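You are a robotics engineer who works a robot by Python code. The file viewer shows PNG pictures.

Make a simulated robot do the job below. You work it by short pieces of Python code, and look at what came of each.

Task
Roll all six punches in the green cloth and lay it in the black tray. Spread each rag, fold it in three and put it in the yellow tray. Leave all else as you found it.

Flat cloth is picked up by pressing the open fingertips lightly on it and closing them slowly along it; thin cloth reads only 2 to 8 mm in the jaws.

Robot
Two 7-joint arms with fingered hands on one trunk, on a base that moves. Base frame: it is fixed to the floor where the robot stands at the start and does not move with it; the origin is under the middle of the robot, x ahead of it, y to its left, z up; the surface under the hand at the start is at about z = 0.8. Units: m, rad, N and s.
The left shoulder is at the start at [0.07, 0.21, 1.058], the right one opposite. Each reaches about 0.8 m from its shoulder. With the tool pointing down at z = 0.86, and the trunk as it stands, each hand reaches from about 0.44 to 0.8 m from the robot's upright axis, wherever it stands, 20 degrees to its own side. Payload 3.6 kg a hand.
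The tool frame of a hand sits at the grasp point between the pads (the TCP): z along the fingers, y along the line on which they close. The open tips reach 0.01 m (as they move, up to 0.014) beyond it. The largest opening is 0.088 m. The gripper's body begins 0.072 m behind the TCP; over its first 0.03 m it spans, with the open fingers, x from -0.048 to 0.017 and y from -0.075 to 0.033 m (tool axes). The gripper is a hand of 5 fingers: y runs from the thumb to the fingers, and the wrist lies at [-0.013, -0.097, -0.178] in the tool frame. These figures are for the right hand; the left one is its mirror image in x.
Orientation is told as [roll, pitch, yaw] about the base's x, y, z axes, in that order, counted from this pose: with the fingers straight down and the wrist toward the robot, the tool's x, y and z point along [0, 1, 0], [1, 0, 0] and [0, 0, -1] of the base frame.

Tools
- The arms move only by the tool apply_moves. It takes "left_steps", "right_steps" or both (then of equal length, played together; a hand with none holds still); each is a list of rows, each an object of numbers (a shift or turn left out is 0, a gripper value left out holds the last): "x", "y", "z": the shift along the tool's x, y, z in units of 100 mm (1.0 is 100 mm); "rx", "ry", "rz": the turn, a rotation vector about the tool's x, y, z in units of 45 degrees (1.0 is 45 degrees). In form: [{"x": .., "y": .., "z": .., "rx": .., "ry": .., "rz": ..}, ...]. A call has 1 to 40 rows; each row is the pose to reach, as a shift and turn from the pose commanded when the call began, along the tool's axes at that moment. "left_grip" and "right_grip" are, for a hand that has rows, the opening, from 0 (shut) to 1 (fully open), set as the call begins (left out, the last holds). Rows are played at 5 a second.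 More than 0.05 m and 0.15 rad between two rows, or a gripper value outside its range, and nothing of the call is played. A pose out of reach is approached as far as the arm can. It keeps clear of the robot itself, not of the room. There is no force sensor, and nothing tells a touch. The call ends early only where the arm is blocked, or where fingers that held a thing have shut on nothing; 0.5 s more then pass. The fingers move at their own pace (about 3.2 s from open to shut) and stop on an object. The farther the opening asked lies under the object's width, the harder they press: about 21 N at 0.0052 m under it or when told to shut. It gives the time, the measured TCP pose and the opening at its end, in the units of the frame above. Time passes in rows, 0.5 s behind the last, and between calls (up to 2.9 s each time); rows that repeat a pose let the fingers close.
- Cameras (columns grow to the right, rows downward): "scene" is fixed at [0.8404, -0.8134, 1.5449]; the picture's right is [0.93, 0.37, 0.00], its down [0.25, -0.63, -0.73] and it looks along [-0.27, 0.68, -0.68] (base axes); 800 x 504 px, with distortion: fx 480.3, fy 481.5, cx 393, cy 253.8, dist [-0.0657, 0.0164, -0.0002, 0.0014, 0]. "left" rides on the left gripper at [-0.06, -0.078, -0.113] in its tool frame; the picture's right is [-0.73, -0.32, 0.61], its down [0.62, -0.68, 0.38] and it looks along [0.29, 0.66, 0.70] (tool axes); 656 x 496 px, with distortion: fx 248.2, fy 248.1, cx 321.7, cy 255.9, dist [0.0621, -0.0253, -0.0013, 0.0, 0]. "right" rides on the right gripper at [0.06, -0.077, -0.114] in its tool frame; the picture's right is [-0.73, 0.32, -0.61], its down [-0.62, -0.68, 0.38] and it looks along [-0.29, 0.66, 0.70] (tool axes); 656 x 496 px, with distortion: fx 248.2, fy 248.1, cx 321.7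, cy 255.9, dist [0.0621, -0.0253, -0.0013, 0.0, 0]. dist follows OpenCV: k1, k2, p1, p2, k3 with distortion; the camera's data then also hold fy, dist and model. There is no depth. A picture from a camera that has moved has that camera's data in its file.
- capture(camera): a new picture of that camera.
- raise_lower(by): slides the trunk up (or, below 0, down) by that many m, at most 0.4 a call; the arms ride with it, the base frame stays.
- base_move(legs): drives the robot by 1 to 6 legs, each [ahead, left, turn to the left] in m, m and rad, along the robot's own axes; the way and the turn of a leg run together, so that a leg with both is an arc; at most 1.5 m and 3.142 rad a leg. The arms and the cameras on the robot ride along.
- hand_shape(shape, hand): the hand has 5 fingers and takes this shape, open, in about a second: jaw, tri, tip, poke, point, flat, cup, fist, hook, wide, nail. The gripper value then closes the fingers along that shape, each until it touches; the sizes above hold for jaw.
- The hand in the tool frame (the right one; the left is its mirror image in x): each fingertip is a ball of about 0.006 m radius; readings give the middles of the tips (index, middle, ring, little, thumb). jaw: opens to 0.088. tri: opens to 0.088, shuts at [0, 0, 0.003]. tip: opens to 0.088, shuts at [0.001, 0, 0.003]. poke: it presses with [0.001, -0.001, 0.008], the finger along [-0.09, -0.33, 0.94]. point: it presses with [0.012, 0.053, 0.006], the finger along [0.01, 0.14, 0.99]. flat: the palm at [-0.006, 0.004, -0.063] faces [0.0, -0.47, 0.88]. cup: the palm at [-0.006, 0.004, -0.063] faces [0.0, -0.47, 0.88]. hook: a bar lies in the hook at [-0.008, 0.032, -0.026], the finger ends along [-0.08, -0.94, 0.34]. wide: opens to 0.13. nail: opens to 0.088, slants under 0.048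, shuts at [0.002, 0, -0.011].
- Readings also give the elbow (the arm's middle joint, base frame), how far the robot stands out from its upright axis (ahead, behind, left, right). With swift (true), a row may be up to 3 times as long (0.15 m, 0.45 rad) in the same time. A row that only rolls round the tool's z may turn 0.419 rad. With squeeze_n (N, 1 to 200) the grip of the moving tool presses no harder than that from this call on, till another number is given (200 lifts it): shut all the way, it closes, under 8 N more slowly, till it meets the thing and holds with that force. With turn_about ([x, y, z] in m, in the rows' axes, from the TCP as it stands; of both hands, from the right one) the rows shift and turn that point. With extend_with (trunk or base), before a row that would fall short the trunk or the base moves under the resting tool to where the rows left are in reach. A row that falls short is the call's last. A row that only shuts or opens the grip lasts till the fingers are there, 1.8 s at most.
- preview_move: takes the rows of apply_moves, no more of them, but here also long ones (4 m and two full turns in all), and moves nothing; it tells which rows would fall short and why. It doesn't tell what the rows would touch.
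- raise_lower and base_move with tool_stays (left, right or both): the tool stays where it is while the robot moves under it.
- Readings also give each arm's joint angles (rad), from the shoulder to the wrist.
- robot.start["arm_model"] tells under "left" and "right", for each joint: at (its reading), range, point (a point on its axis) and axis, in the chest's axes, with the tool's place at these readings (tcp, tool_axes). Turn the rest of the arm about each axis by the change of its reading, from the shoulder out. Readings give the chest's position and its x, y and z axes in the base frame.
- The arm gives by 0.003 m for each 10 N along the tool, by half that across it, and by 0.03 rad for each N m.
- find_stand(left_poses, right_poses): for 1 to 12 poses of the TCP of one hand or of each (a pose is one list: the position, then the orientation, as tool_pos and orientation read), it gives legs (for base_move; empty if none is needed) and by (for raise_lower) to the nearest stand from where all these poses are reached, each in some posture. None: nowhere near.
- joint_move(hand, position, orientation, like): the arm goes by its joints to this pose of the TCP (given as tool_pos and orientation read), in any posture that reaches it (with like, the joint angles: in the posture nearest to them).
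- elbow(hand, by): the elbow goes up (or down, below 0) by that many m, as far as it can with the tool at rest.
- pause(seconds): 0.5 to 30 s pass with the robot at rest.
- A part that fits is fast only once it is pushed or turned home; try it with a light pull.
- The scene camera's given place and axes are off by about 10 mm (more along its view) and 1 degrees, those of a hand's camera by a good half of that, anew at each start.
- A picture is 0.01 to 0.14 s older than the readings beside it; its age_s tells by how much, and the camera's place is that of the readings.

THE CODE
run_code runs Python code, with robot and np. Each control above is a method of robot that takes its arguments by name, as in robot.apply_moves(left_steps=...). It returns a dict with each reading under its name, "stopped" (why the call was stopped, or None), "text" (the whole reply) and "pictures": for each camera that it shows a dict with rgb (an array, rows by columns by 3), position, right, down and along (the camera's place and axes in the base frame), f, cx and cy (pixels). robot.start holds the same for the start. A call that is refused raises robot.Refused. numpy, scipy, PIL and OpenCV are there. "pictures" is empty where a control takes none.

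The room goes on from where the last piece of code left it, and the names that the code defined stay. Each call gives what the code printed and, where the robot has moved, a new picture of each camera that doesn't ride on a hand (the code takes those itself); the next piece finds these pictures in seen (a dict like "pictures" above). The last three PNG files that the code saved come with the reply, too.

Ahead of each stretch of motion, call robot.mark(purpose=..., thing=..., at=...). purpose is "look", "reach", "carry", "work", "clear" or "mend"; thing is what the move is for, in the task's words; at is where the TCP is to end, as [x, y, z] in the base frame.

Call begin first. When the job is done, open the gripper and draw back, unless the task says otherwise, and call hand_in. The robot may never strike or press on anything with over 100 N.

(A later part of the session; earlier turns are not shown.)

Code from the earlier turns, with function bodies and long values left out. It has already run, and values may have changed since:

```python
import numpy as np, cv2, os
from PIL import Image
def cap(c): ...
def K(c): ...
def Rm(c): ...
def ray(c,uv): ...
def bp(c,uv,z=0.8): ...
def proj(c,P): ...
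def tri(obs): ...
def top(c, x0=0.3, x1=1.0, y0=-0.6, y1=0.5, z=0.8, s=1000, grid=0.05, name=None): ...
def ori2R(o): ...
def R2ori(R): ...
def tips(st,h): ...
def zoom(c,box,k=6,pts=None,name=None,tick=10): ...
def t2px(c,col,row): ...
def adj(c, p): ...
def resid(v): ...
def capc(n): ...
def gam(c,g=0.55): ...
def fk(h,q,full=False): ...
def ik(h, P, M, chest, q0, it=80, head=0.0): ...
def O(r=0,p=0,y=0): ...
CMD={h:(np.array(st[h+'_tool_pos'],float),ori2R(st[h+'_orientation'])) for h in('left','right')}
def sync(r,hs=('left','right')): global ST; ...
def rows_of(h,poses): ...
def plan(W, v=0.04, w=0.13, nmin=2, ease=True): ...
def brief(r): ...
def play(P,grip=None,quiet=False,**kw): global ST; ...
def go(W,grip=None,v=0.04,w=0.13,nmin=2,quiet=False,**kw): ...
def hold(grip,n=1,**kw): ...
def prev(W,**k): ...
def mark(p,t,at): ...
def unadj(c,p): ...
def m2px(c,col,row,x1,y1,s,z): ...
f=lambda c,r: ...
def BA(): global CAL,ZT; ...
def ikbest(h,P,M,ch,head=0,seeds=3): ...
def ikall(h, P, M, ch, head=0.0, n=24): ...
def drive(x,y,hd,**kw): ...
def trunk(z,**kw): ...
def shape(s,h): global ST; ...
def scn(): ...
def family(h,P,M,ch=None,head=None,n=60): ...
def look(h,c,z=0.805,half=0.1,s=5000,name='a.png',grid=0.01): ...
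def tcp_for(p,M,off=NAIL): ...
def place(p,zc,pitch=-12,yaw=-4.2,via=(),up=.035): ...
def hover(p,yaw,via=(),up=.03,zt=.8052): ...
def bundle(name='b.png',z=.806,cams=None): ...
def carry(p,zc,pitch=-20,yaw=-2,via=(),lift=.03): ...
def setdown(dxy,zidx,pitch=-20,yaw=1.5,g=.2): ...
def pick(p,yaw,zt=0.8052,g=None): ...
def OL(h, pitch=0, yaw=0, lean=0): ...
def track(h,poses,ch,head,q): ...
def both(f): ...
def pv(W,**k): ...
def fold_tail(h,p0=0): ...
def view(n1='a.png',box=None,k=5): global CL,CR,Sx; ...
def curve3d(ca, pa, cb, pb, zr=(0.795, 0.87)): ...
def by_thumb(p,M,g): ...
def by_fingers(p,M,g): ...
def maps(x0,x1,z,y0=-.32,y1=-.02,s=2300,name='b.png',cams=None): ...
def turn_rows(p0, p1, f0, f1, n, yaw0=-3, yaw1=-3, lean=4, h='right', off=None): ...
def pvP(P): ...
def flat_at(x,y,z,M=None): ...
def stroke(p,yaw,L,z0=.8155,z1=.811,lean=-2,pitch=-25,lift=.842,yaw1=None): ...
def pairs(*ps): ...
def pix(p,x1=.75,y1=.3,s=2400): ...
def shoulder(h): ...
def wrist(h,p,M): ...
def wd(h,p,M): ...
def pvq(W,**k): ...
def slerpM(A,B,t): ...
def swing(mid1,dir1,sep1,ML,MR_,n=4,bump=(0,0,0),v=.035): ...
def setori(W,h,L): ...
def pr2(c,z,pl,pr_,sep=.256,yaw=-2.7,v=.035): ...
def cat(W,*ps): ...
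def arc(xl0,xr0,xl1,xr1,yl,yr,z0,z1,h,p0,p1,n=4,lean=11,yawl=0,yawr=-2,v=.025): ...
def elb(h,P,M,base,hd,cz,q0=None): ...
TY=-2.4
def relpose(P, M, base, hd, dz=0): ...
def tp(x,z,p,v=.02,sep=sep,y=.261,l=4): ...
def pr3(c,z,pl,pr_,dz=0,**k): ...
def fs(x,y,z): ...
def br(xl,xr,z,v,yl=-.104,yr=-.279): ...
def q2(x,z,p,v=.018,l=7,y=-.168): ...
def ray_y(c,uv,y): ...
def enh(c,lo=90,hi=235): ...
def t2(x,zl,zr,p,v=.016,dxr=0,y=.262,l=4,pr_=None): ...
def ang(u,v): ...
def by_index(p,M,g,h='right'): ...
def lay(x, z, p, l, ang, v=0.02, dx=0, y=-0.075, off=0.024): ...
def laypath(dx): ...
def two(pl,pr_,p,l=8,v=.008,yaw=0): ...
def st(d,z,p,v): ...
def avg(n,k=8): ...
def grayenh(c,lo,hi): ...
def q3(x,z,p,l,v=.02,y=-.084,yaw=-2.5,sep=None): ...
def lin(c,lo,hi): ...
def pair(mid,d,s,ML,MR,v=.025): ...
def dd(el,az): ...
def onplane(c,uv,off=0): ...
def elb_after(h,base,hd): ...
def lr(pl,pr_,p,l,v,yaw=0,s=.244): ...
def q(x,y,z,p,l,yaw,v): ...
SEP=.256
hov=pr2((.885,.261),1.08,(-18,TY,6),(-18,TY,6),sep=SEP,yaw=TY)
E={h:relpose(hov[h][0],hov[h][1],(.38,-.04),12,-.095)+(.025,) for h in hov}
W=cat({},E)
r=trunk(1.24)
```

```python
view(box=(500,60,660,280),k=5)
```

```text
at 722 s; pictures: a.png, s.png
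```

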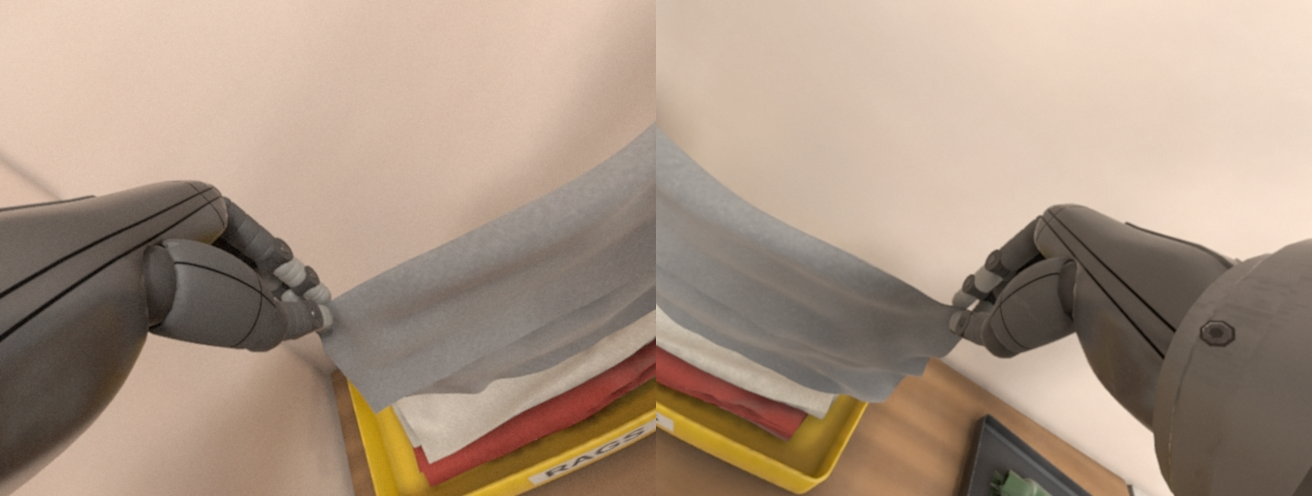

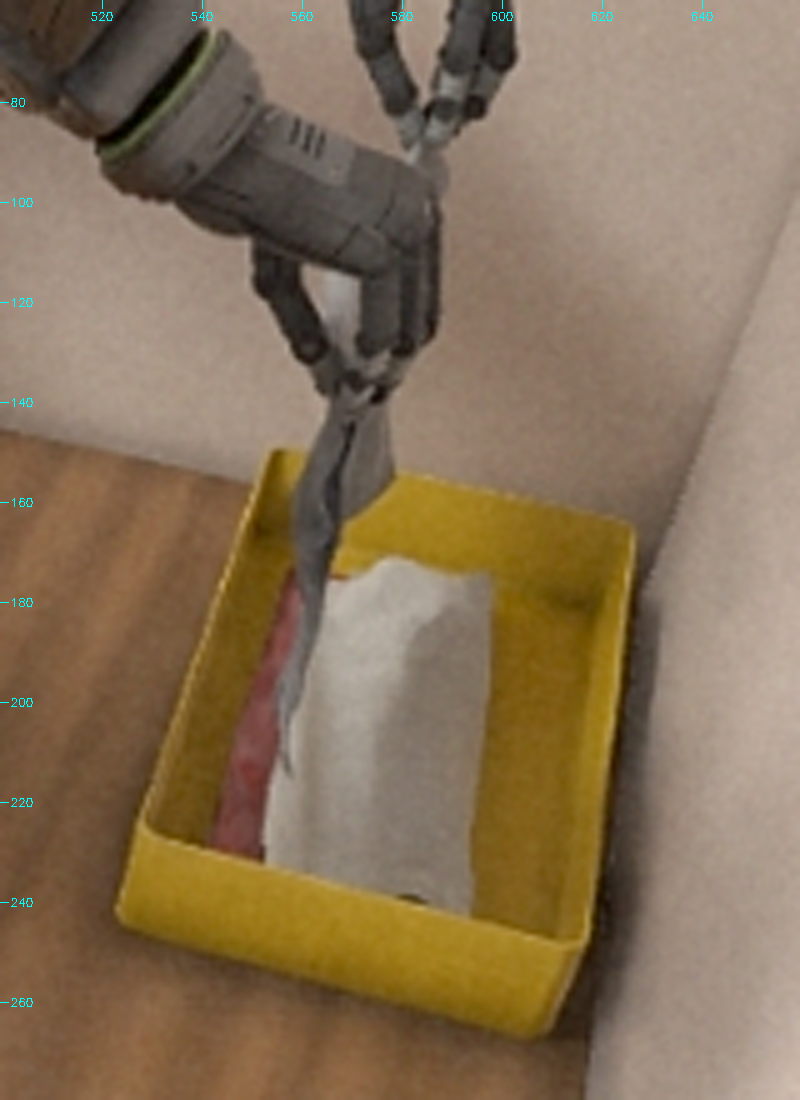

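```python
CL=avg('left',5);CR=avg('right',5);S=avg('scene',4)
zoom(gam(CL,.7),(280,160,656,490),3,name='l.png',tick=20)
zoom(gam(CR,.65),(0,160,376,490),3,name='r.png',tick=20)
zoom(gam(S,.7),(535,110,610,230),9,name='s.png',tick=10)
```

```text
at 722 s; pictures: l.png, r.png, s.png
```

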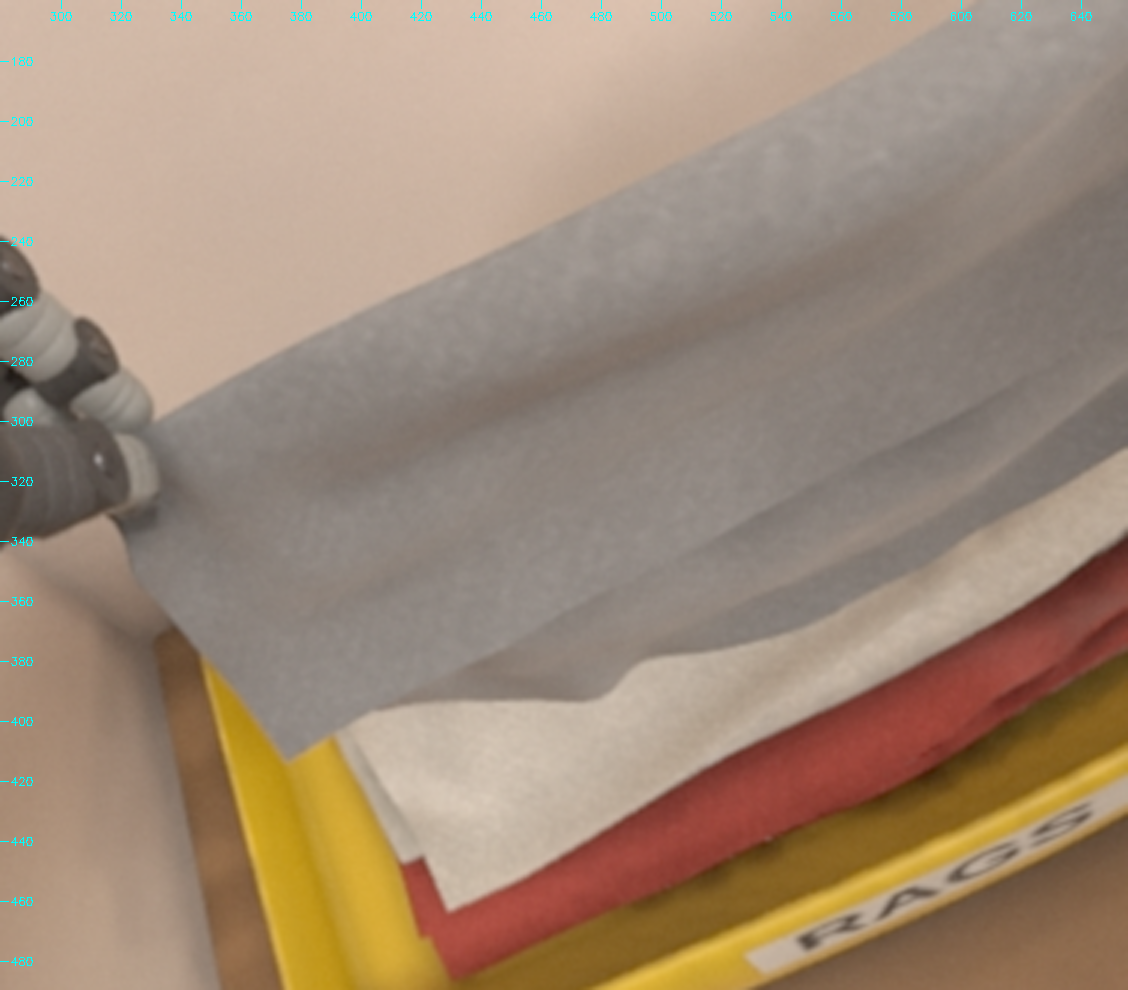

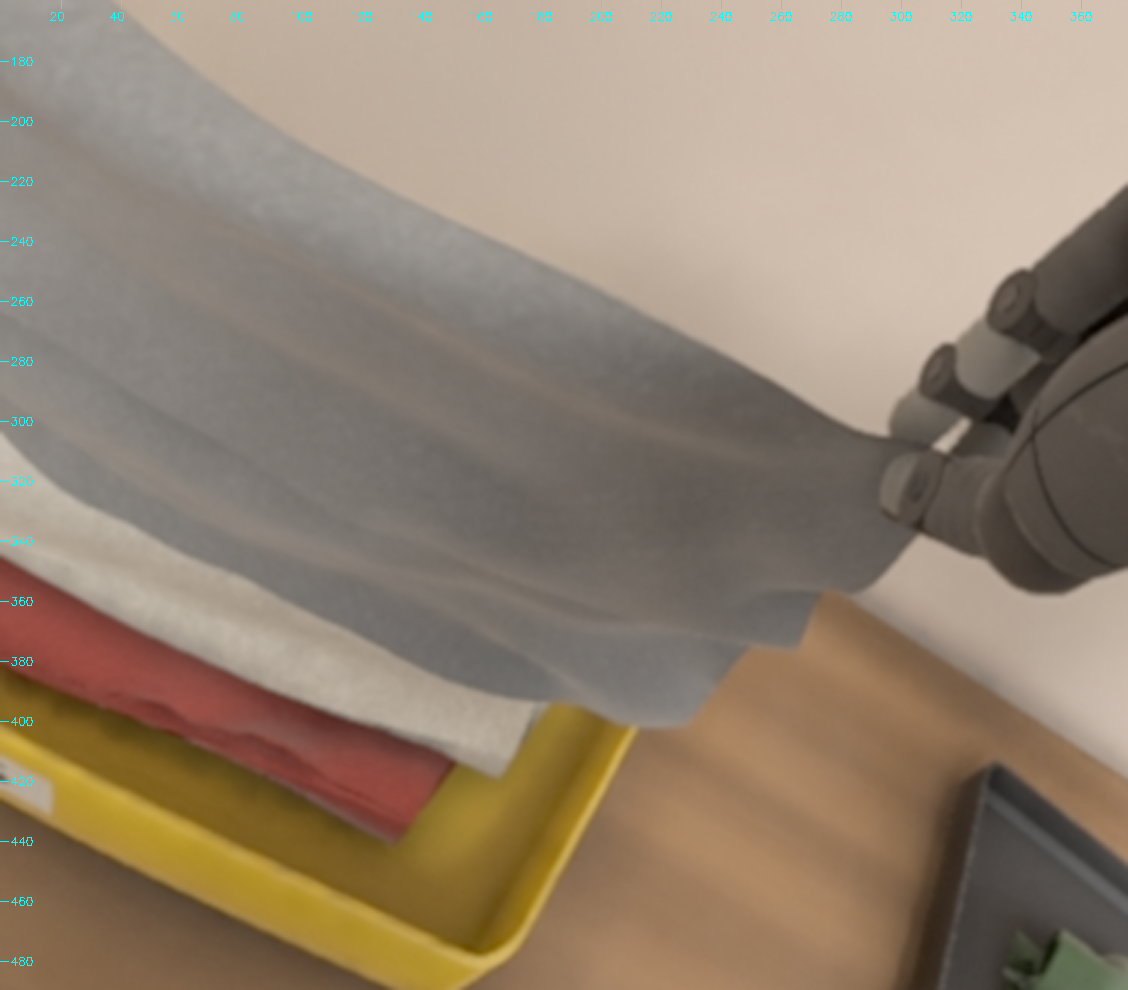

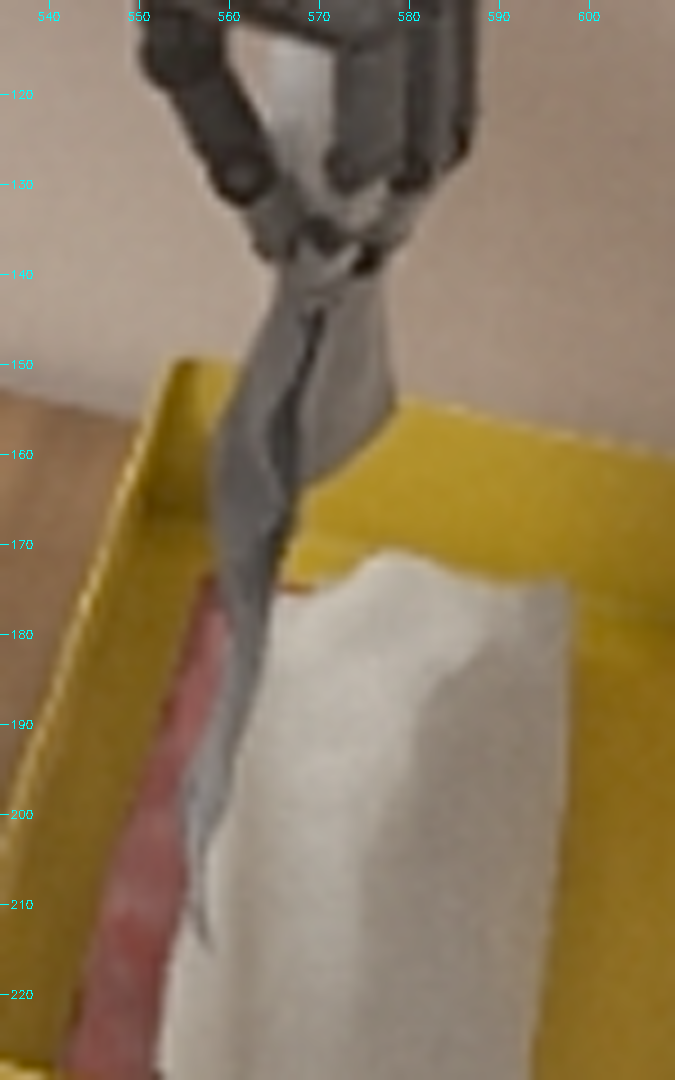

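```python
pl=CMD['left'][0];pr=CMD['right'][0];a=(pl-pr)/np.linalg.norm(pl-pr);nrm=np.array([a[1],-a[0],0])
for n,c,L in (('flapR',CR,[(266,376),(200,367),(130,340),(60,293),(0,262)]),('flapL',CL,[(375,414),(420,390),(520,340),(620,290)]),('botR',CR,[(228,402),(190,393),(130,375),(60,342),(20,322)]),('botL',CL,[(400,397),(478,393),(540,370),(655,309)])):
    print(n)
    for uv in L: print('  ',uv,[onplane(c,uv,o) for o in (0.005,0,-.005)])
print('A',tri([(S,(558,215)),(CR,(228,402))]))
print('B',tri([(S,(579,155)),(CL,(400,397))]))
print('white near L',np.round(bp(CL,(429,463),.822),3),'near R',np.round(bp(CR,(167,419),.822),3),'far L',np.round(bp(S,(598,174),.82),3),'far',np.round(bp(S,(594,220),.82),3))
```

```text
flapR
   (266, 376) [array([-0.018, -0.093]), array([-0.015, -0.085]), array([-0.013, -0.077])]
   (200, 367) [array([ 0.027, -0.128]), array([ 0.028, -0.119]), array([ 0.029, -0.109])]
   (130, 340) [array([ 0.084, -0.143]), array([ 0.083, -0.133]), array([ 0.081, -0.123])]
   (60, 293) [array([ 0.141, -0.132]), array([ 0.137, -0.122]), array([ 0.133, -0.112])]
   (0, 262) [array([ 0.184, -0.135]), array([ 0.178, -0.126]), array([ 0.172, -0.116])]
flapL
   (375, 414) [array([ 0.297, -0.136]), array([ 0.293, -0.126]), array([ 0.289, -0.116])]
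   (420, 390) [array([ 0.255, -0.138]), array([ 0.252, -0.127]), array([ 0.25 , -0.117])]
   (520, 340) [array([ 0.173, -0.142]), array([ 0.174, -0.132]), array([ 0.176, -0.121])]
   (620, 290) [array([ 0.102, -0.147]), array([ 0.108, -0.136]), array([ 0.113, -0.125])]
botR
   (228, 402) [array([-0.014, -0.156]), array([-0.011, -0.145]), array([-0.009, -0.134])]
   (190, 393) [array([ 0.018, -0.173]), array([ 0.019, -0.162]), array([ 0.02 , -0.151])]
   (130, 375) [array([ 0.07 , -0.195]), array([ 0.069, -0.182]), array([ 0.068, -0.17 ])]
   (60, 342) [array([ 0.133, -0.199]), array([ 0.13 , -0.187]), array([ 0.126, -0.174])]
   (20, 322) [array([ 0.167, -0.202]), array([ 0.162, -0.189]), array([ 0.157, -0.176])]
botL
   (400, 397) [array([ 0.271, -0.132]), array([ 0.268, -0.122]), array([ 0.265, -0.112])]
   (478, 393) [array([ 0.221, -0.186]), array([ 0.22 , -0.174]), array([ 0.22 , -0.161])]
   (540, 370) [array([ 0.169, -0.2  ]), array([ 0.171, -0.187]), array([ 0.173, -0.173])]
   (655, 309) [array([ 0.077, -0.199]), array([ 0.083, -0.186]), array([ 0.09 , -0.172])]
A (array([0.9025, 0.0657, 0.9135]), [array([-0.2,  0.1]), array([ 0.1, -0.4])])
B (array([0.9325, 0.3735, 0.8967]), [array([ 1.4, -0.5]), array([2.9, 3.2])])
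white near L [0.903 0.397 0.822] near R [0.902 0.1   0.822] far L [0.997 0.425 0.82 ] far [0.997 0.208 0.82 ]
at 722 s; pictures: none, as the robot has not moved
```

```python
SEP=.256
def T_(x,z,p,v=.016,l=3,s=None): return tp(x,z,p,v,sep=s or SEP,y=.2605-.038*(x-.9),l=l)
W1=cat({},T_(.880,1.062,-17,.02,6),T_(.884,1.02,-15,.012,5),T_(.925,1.002,-14,.012,4),T_(.967,.976,-16,.014),T_(1.0,.955,-22,.014),T_(1.02,.946,-28,.01))
W2=cat({},T_(.995,.93,-36,.012),T_(.96,.896,-36,.012),T_(.925,.863,-30,.012,2),T_(.903,.846,-22,.008,1,.254))
WW={h:W1[h]+W2[h] for h in W1}
print(pvq(W1,w=.1),pvq(WW,w=.1))
for h in WW: print([float(round(wd(h,p,M),3)) for p,M,v in WW[h]])
```

```text
(True, 20, 'every row is in reach') (True, 34, 'every row is in reach')
[0.446, 0.455, 0.488, 0.521, 0.545, 0.559, 0.545, 0.535, 0.524, 0.514]
[0.454, 0.466, 0.494, 0.524, 0.544, 0.557, 0.55, 0.547, 0.544, 0.541]
at 722 s; pictures: scene
```

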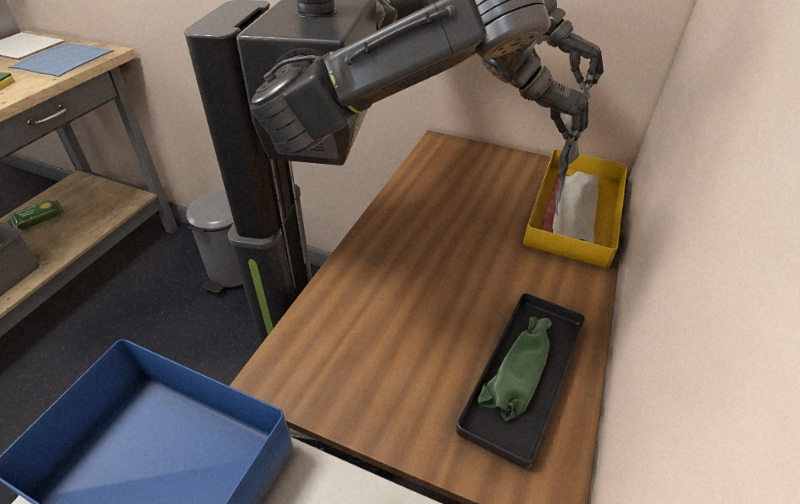

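```python
mark('work','grey rag',[1.0,.257,.955])
go({h:W1[h][:5] for h in W1},w=.1)
view(box=(520,110,660,280),k=6)
```

```text
t=726.7 stopped=None
 l [1.0064 0.3848 0.9547] ori[ -3.  -22.   -2.1] w=0.0000 el[0.56 0.38 1.13] q[ 1.01  0.84 -1.09  1.09  1.44 -0.42 -0.19]
 r [0.9952 0.1293 0.9543] ori[  3.  -22.2  -2.4] w=0.0000 el[ 0.76 -0.16  1.15] q[ 1.27 -0.1  -1.67  1.08  0.27 -1.33  1.72] 
 chest [0.3859, -0.0853, 1.2397] base [0.3795, -0.0874, 0.198]
at 727 s; pictures: scene, a.png, s.png
```

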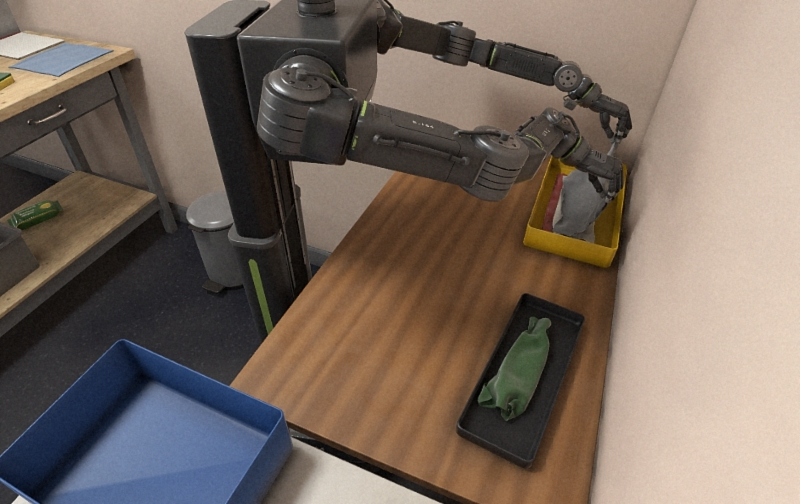

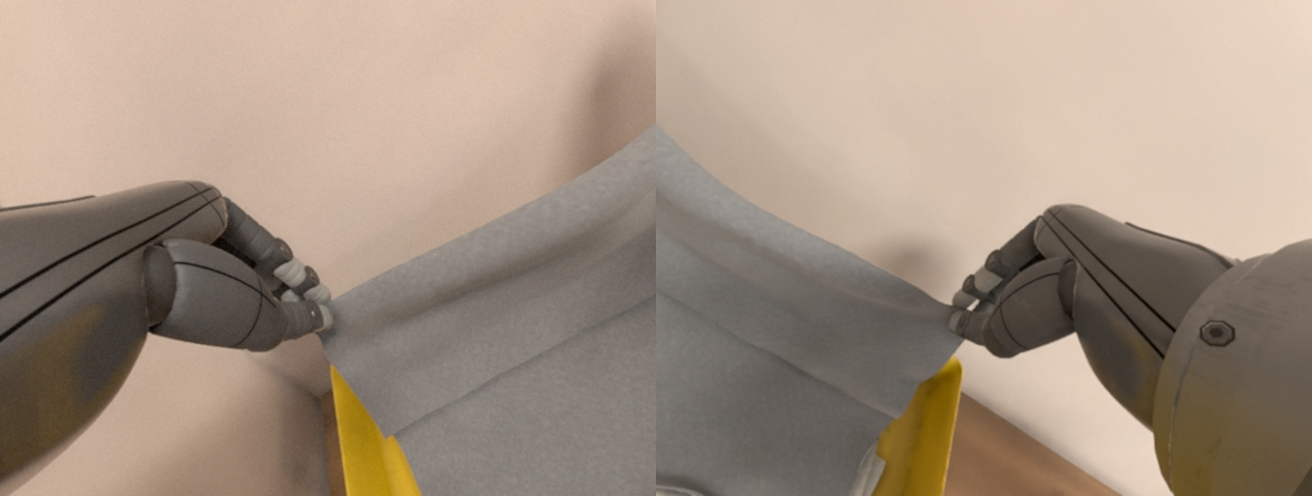

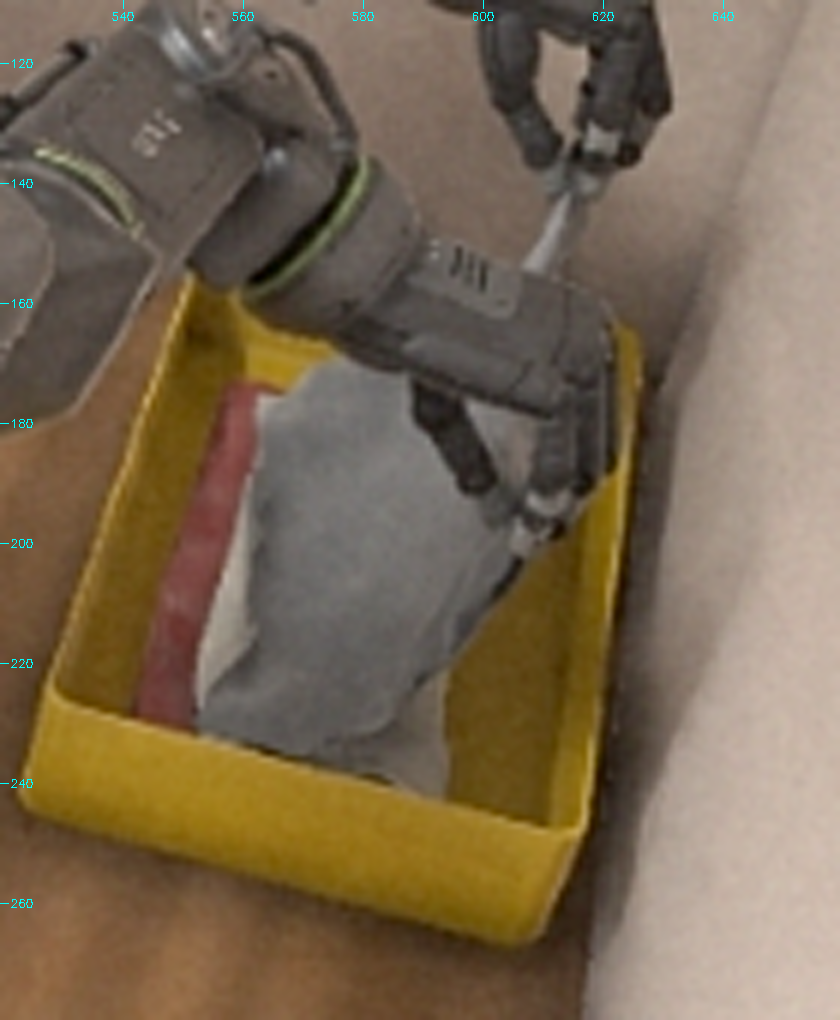

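```python
CL=avg('left',5);CR=avg('right',5);S=avg('scene',8)
zoom(gam(S,.7),(540,155,625,250),11,name='s.png',tick=10)
zoom(gam(CR,.6),(0,280,330,496),3,name='r.png',tick=20)
zoom(gam(CL,.7),(320,260,656,496),3,name='l.png',tick=20)
for uv in [(552.5,229),(556,223),(560.5,216),(560.5,208),(561.5,195),(562,185),(565,177),(572,170.5),(580,170)]:
    print(uv,np.round(bp(S,uv,.828),3))
```

```text
(552.5, 229) [0.904 0.125 0.828]
(556, 223) [0.909 0.151 0.828]
(560.5, 216) [0.917 0.183 0.828]
(560.5, 208) [0.913 0.216 0.828]
(561.5, 195) [0.91  0.273 0.828]
(562, 185) [0.906 0.32  0.828]
(565, 177) [0.91  0.362 0.828]
(572, 170.5) [0.926 0.402 0.828]
(580, 170) [0.946 0.413 0.828]
at 728 s; pictures: s.png, r.png, l.png
```

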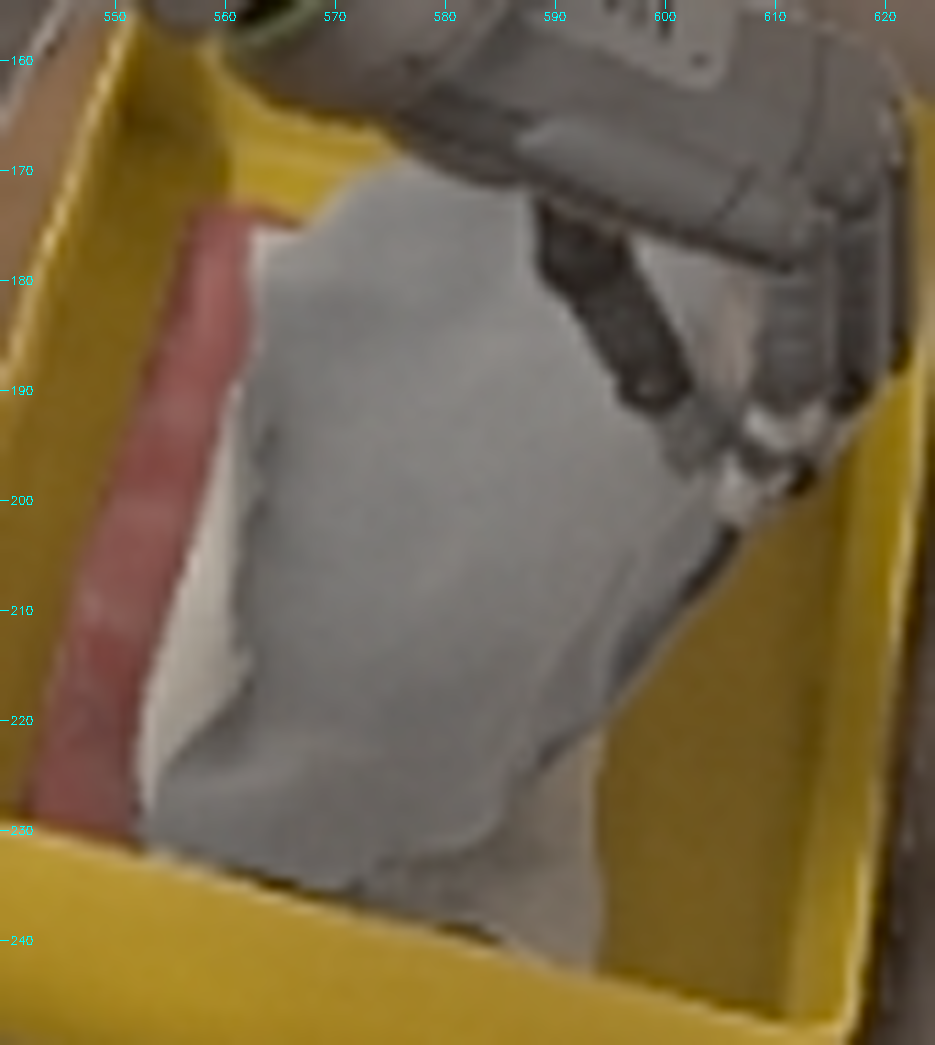

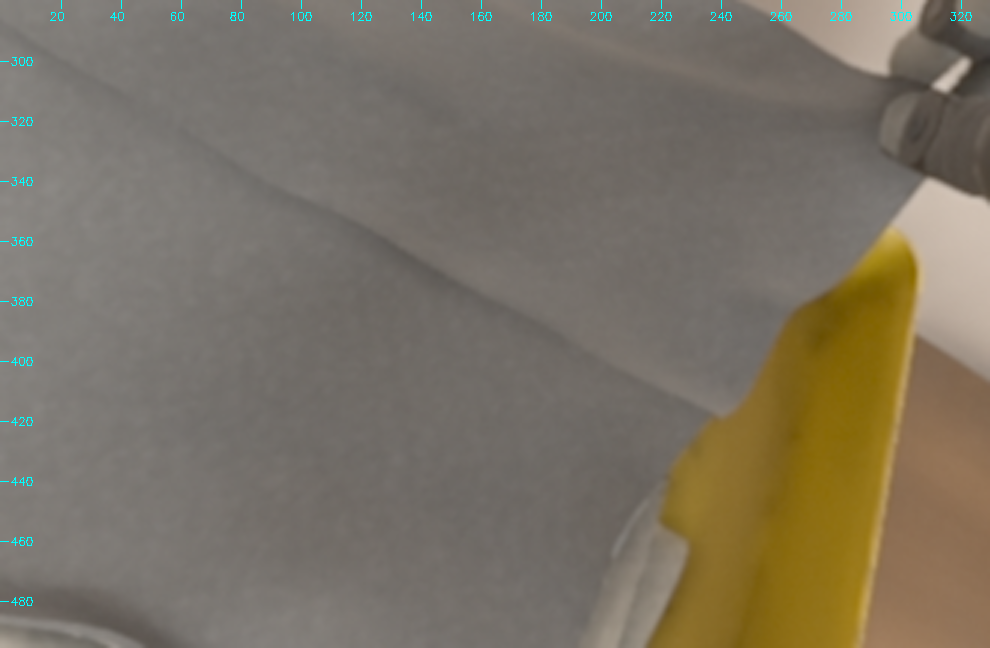

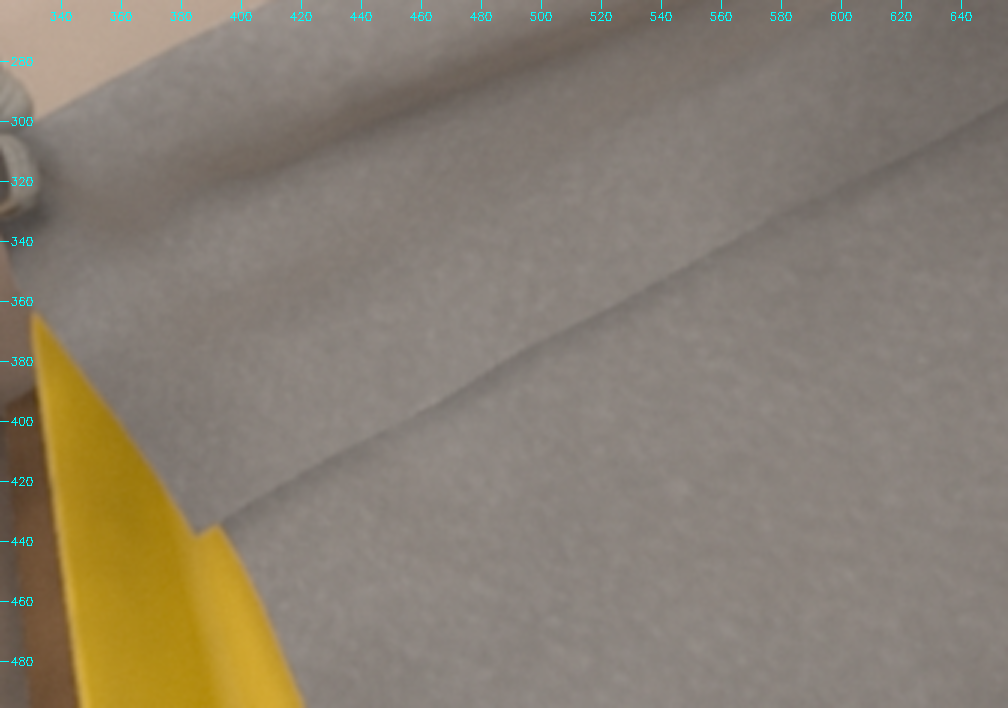

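```python
mark('work','grey rag',[.955,.258,.897])
W=cat({},T_(1.024,.948,-28,.01),T_(.992,.933,-36,.011),T_(.955,.897,-36,.012))
print(pvq(W,w=.1))
go(W,w=.1)
CL=avg('left',3);CR=avg('right',3);S=avg('scene',6)
Image.fromarray(np.hstack([gam(CL,.7)['rgb'],gam(CR,.6)['rgb']])).save('a.png')
zoom(gam(S,.7),(530,140,635,260),9,name='s.png',tick=10)
```

```text
(True, 12, 'every row is in reach')
t=731.2 stopped=None
 l [0.9615 0.3863 0.8968] ori[ -3.2 -35.9  -2.2] w=0.0000 el[0.5  0.36 1.06] q[ 0.52  0.79 -0.6   1.18  1.92 -0.22 -0.99]
 r [0.9508 0.1308 0.8958] ori[  2.8 -36.2  -2.3] w=0.0000 el[ 0.71 -0.16  1.06] q[ 0.93 -0.14 -1.57  1.07 -0.34 -1.42  1.79] 
 chest [0.3852, -0.0853, 1.2405] base [0.3795, -0.0874, 0.198]
at 731 s; pictures: scene, a.png, s.png
```

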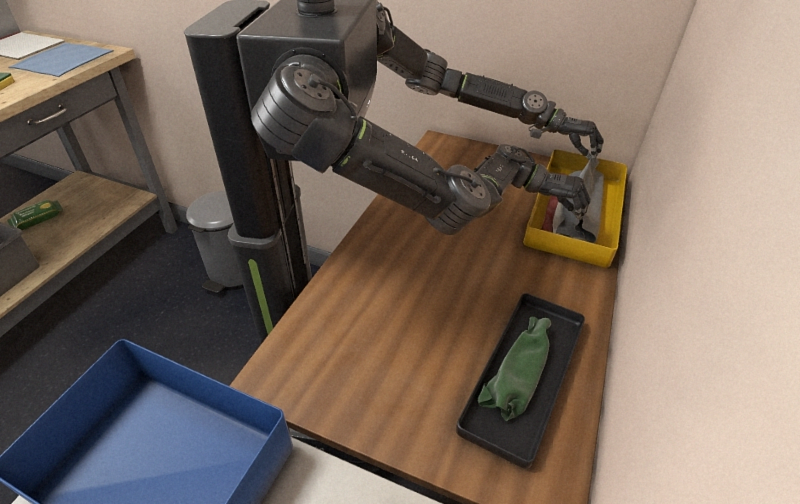

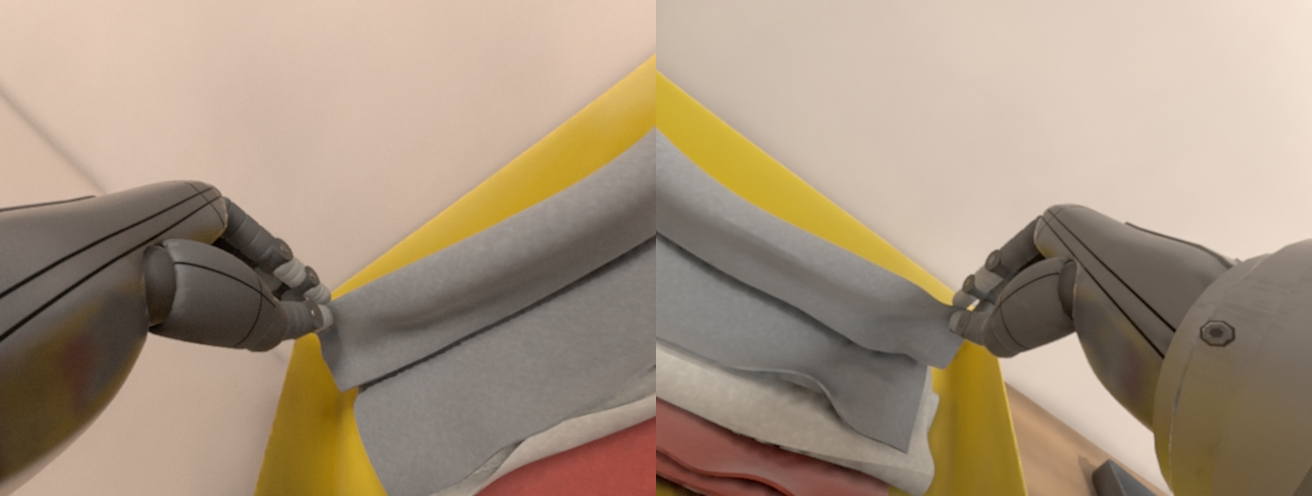

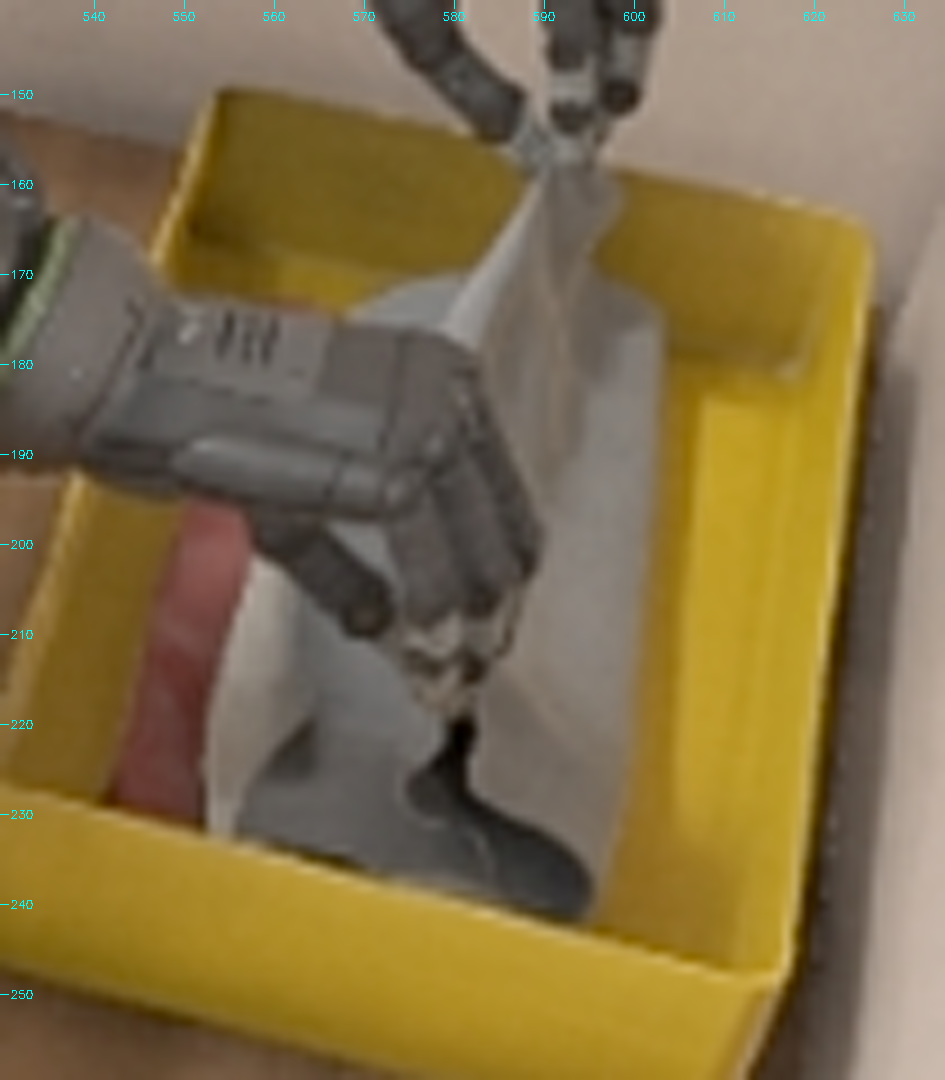

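```python
CL=avg('left',6);CR=avg('right',6);S=avg('scene',10)
zoom(gam(CR,.55),(100,270,330,480),5,name='r.png',tick=10)
zoom(gam(CL,.65),(300,280,560,496),4,name='l.png',tick=20)
zoom(gam(S,.55),(560,205,605,250),20,name='s.png',tick=5)
for uv in [(555.5,232),(558,226),(563,219),(563,208)]: print('near',np.round(bp(S,uv,.828),3))
for uv in [(596,238),(600,215),(603,180)]: print('hinge',np.round(bp(S,uv,.835),3))
for uv in [(252,452),(190,415),(165,385),(100,368),(0,340)]: print('AB R',np.round(bp(CR,uv,.828),3))
for uv in [(450,494),(520,440),(580,413),(655,395)]: print('AB L',np.round(bp(CL,uv,.828),3))
```

```text
near [0.912 0.116 0.828]
near [0.915 0.141 0.828]
near [0.924 0.173 0.828]
near [0.919 0.218 0.828]
hinge [1.003 0.12  0.835]
hinge [1.007 0.213 0.835]
hinge [1.008 0.375 0.835]
AB R [0.911 0.119 0.828]
AB R [0.915 0.156 0.828]
AB R [0.923 0.173 0.828]
AB R [0.917 0.2   0.828]
AB R [0.91  0.233 0.828]
AB L [0.907 0.376 0.828]
AB L [0.911 0.346 0.828]
AB L [0.91  0.325 0.828]
AB L [0.905 0.306 0.828]
at 731 s; pictures: r.png, l.png, s.png
```

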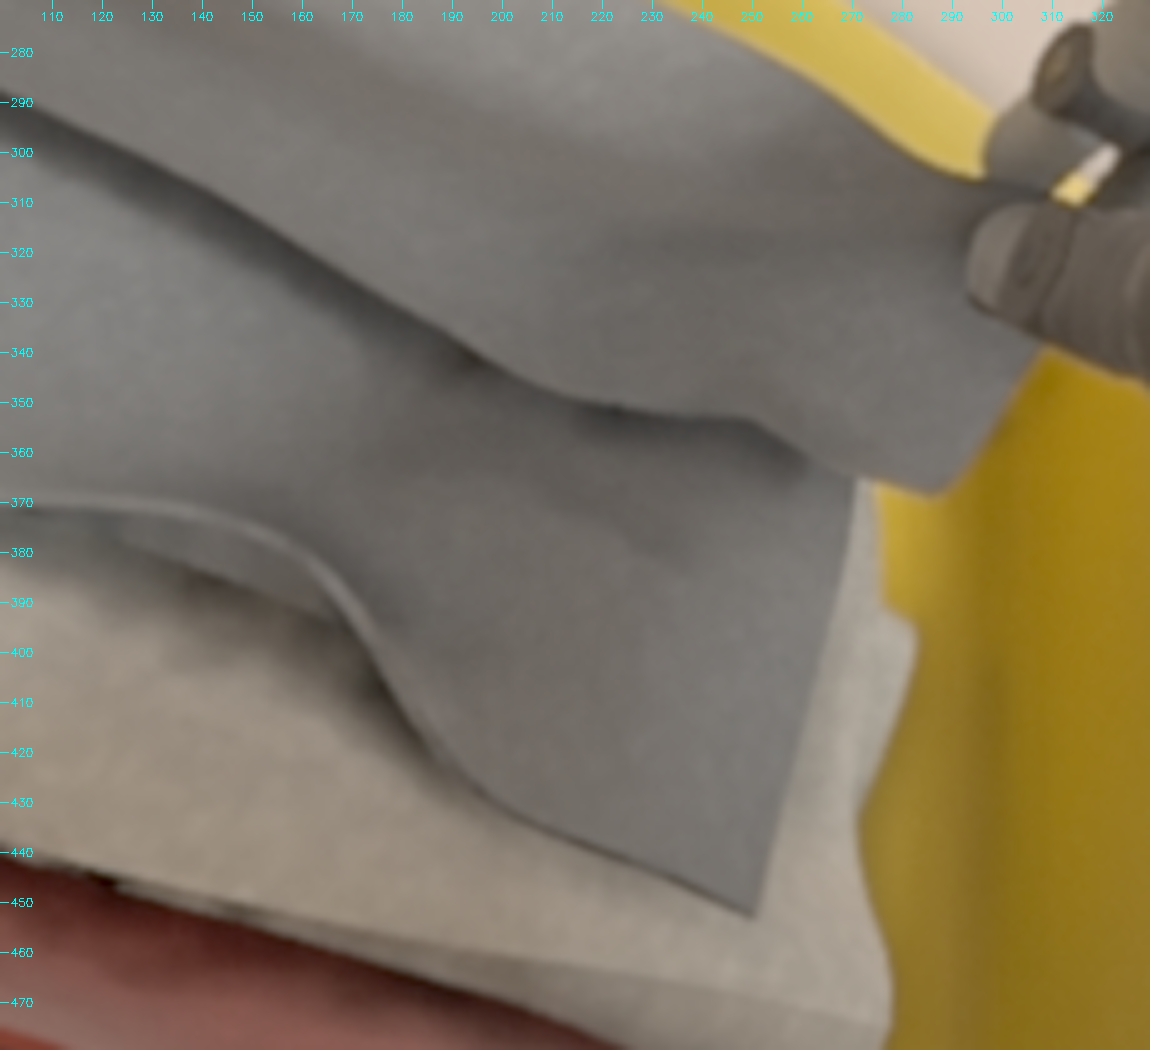

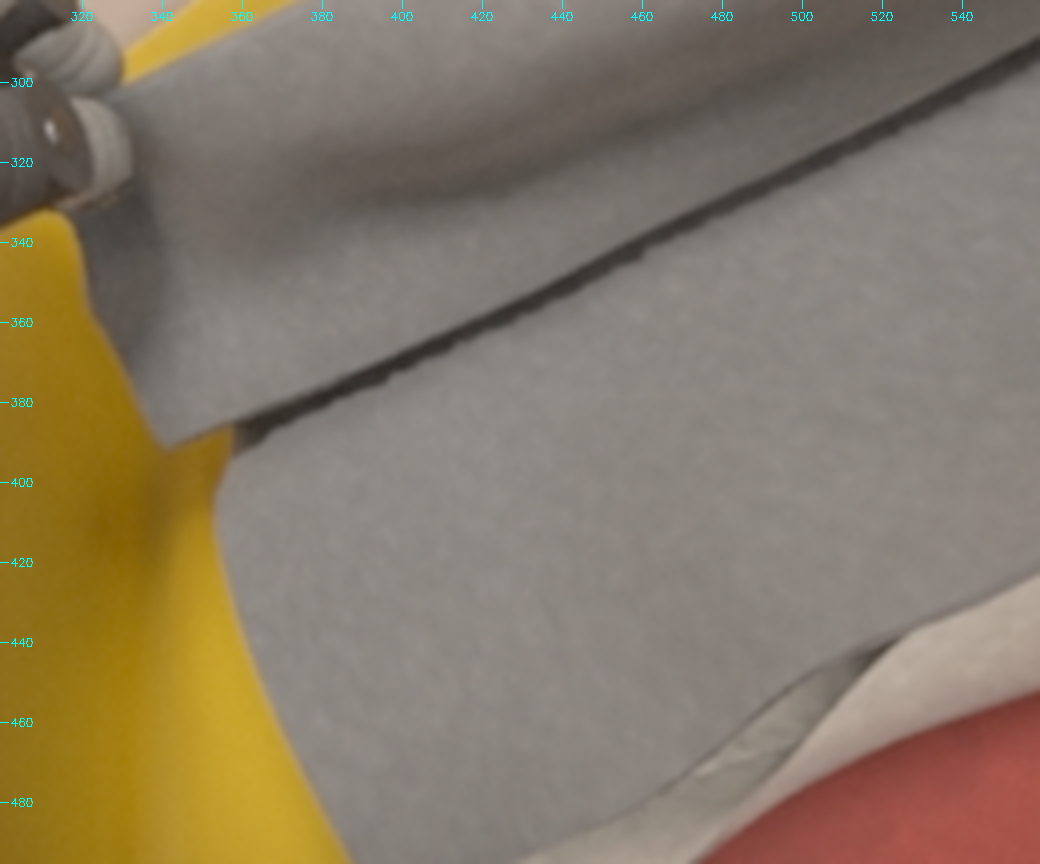

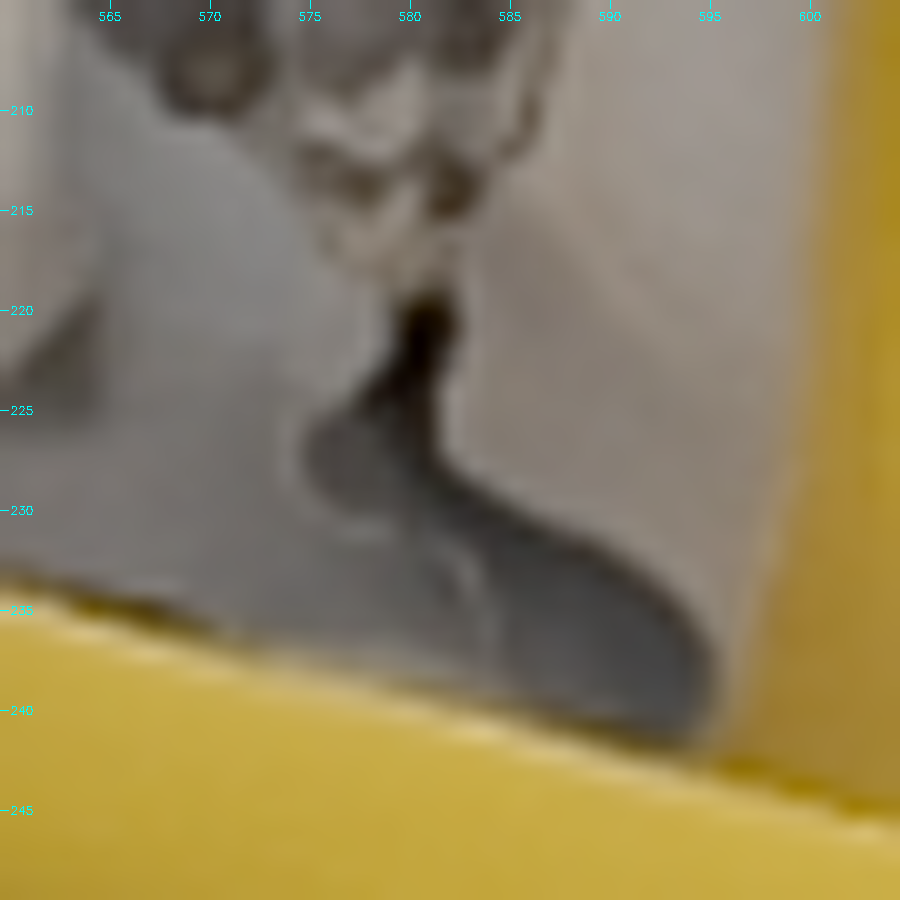

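```python
pl=CMD['left'][0];pr=CMD['right'][0]
for uv in [(340,391),(365,383),(365,391),(460,338),(460,345),(560,290),(560,297),(320,355)]:
    print('L',uv,[np.round(bp(CL,uv,z),3).tolist() for z in (.825,.835,.85,.865)])
for uv in [(285,369),(250,353),(200,344),(110,292),(110,304)]:
    print('R',uv,[np.round(bp(CR,uv,z),3).tolist() for z in (.825,.835,.85,.865)])
def ony(c,uv,y):
    d=ray(c,uv)[0];o=np.array(c['position']);return np.round(o+d*(y-o[1])/d[1],3)
for uv in [(579,219),(577.5,223),(574.5,227),(577,231),(582,232),(584,236),(584,239),(582,226),(590,231),(595.5,238)]:
    print('S',uv,ony(S,uv,.113))
print(pl,pr)
```

```text
L (340, 391) [[0.984, 0.425, 0.825], [0.971, 0.417, 0.835], [0.953, 0.406, 0.85], [0.934, 0.395, 0.865]]
L (365, 383) [[0.977, 0.404, 0.825], [0.965, 0.398, 0.835], [0.947, 0.39, 0.85], [0.929, 0.381, 0.865]]
L (365, 391) [[0.972, 0.405, 0.825], [0.96, 0.399, 0.835], [0.943, 0.391, 0.85], [0.926, 0.382, 0.865]]
L (460, 338) [[0.967, 0.339, 0.825], [0.956, 0.339, 0.835], [0.939, 0.339, 0.85], [0.923, 0.339, 0.865]]
L (460, 345) [[0.963, 0.341, 0.825], [0.952, 0.341, 0.835], [0.936, 0.341, 0.85], [0.92, 0.341, 0.865]]
L (560, 290) [[0.96, 0.288, 0.825], [0.95, 0.293, 0.835], [0.934, 0.299, 0.85], [0.918, 0.306, 0.865]]
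L (560, 297) [[0.957, 0.291, 0.825], [0.947, 0.295, 0.835], [0.931, 0.302, 0.85], [0.916, 0.308, 0.865]]
L (320, 355) [[1.038, 0.446, 0.825], [1.021, 0.436, 0.835], [0.995, 0.422, 0.85], [0.969, 0.408, 0.865]]
R (285, 369) [[0.982, 0.099, 0.825], [0.968, 0.106, 0.835], [0.948, 0.117, 0.85], [0.928, 0.128, 0.865]]
R (250, 353) [[0.977, 0.132, 0.825], [0.964, 0.137, 0.835], [0.945, 0.144, 0.85], [0.925, 0.151, 0.865]]
R (200, 344) [[0.961, 0.167, 0.825], [0.949, 0.169, 0.835], [0.932, 0.172, 0.85], [0.914, 0.174, 0.865]]
R (110, 292) [[0.963, 0.226, 0.825], [0.951, 0.223, 0.835], [0.934, 0.219, 0.85], [0.916, 0.214, 0.865]]
R (110, 304) [[0.955, 0.221, 0.825], [0.944, 0.218, 0.835], [0.927, 0.214, 0.85], [0.911, 0.21, 0.865]]
S (579, 219) [0.952 0.113 0.882]
S (577.5, 223) [0.952 0.113 0.87 ]
S (574.5, 227) [0.949 0.113 0.857]
S (577, 231) [0.957 0.113 0.848]
S (582, 232) [0.968 0.113 0.848]
S (584, 236) [0.975 0.113 0.838]
S (584, 239) [0.977 0.113 0.83 ]
S (582, 226) [0.963 0.113 0.864]
S (590, 231) [0.984 0.113 0.856]
S (595.5, 238) [1.    0.113 0.84 ]
[0.9604 0.3863 0.897 ] [0.9496 0.1305 0.897 ]
at 731 s; pictures: none, as the robot has not moved
```

```python
mark('work','grey rag',[.912,.26,.874])
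W=cat({},T_(.912,.874,-31,.011,3))
print(pvq(W,w=.1))
go(W,w=.1)
CL=avg('left',5);CR=avg('right',5);S=avg('scene',8)
zoom(gam(CL,.6),(290,180,656,496),3,name='l.png',tick=20)
zoom(gam(CR,.5),(0,180,366,496),3,name='r.png',tick=20)
zoom(gam(S,.6),(530,145,625,255),10,name='s.png',tick=10)
```

```text
(True, 6, 'every row is in reach')
t=733.0 stopped=None
 l [0.9184 0.3883 0.8738] ori[ -3.  -31.3  -2.4] w=0.0000 el[0.47 0.38 1.07] q[ 0.46  0.93 -0.73  1.3   1.88 -0.14 -0.82]
 r [0.9071 0.1327 0.873 ] ori[  3.  -31.3  -2.3] w=0.0000 el[ 0.67 -0.17  1.02] q[ 0.7  -0.15 -1.34  1.16 -0.55 -1.42  1.63] 
 chest [0.3848, -0.0853, 1.2396] base [0.3795, -0.0874, 0.198]
at 733 s; pictures: scene, l.png, r.png, s.png
```

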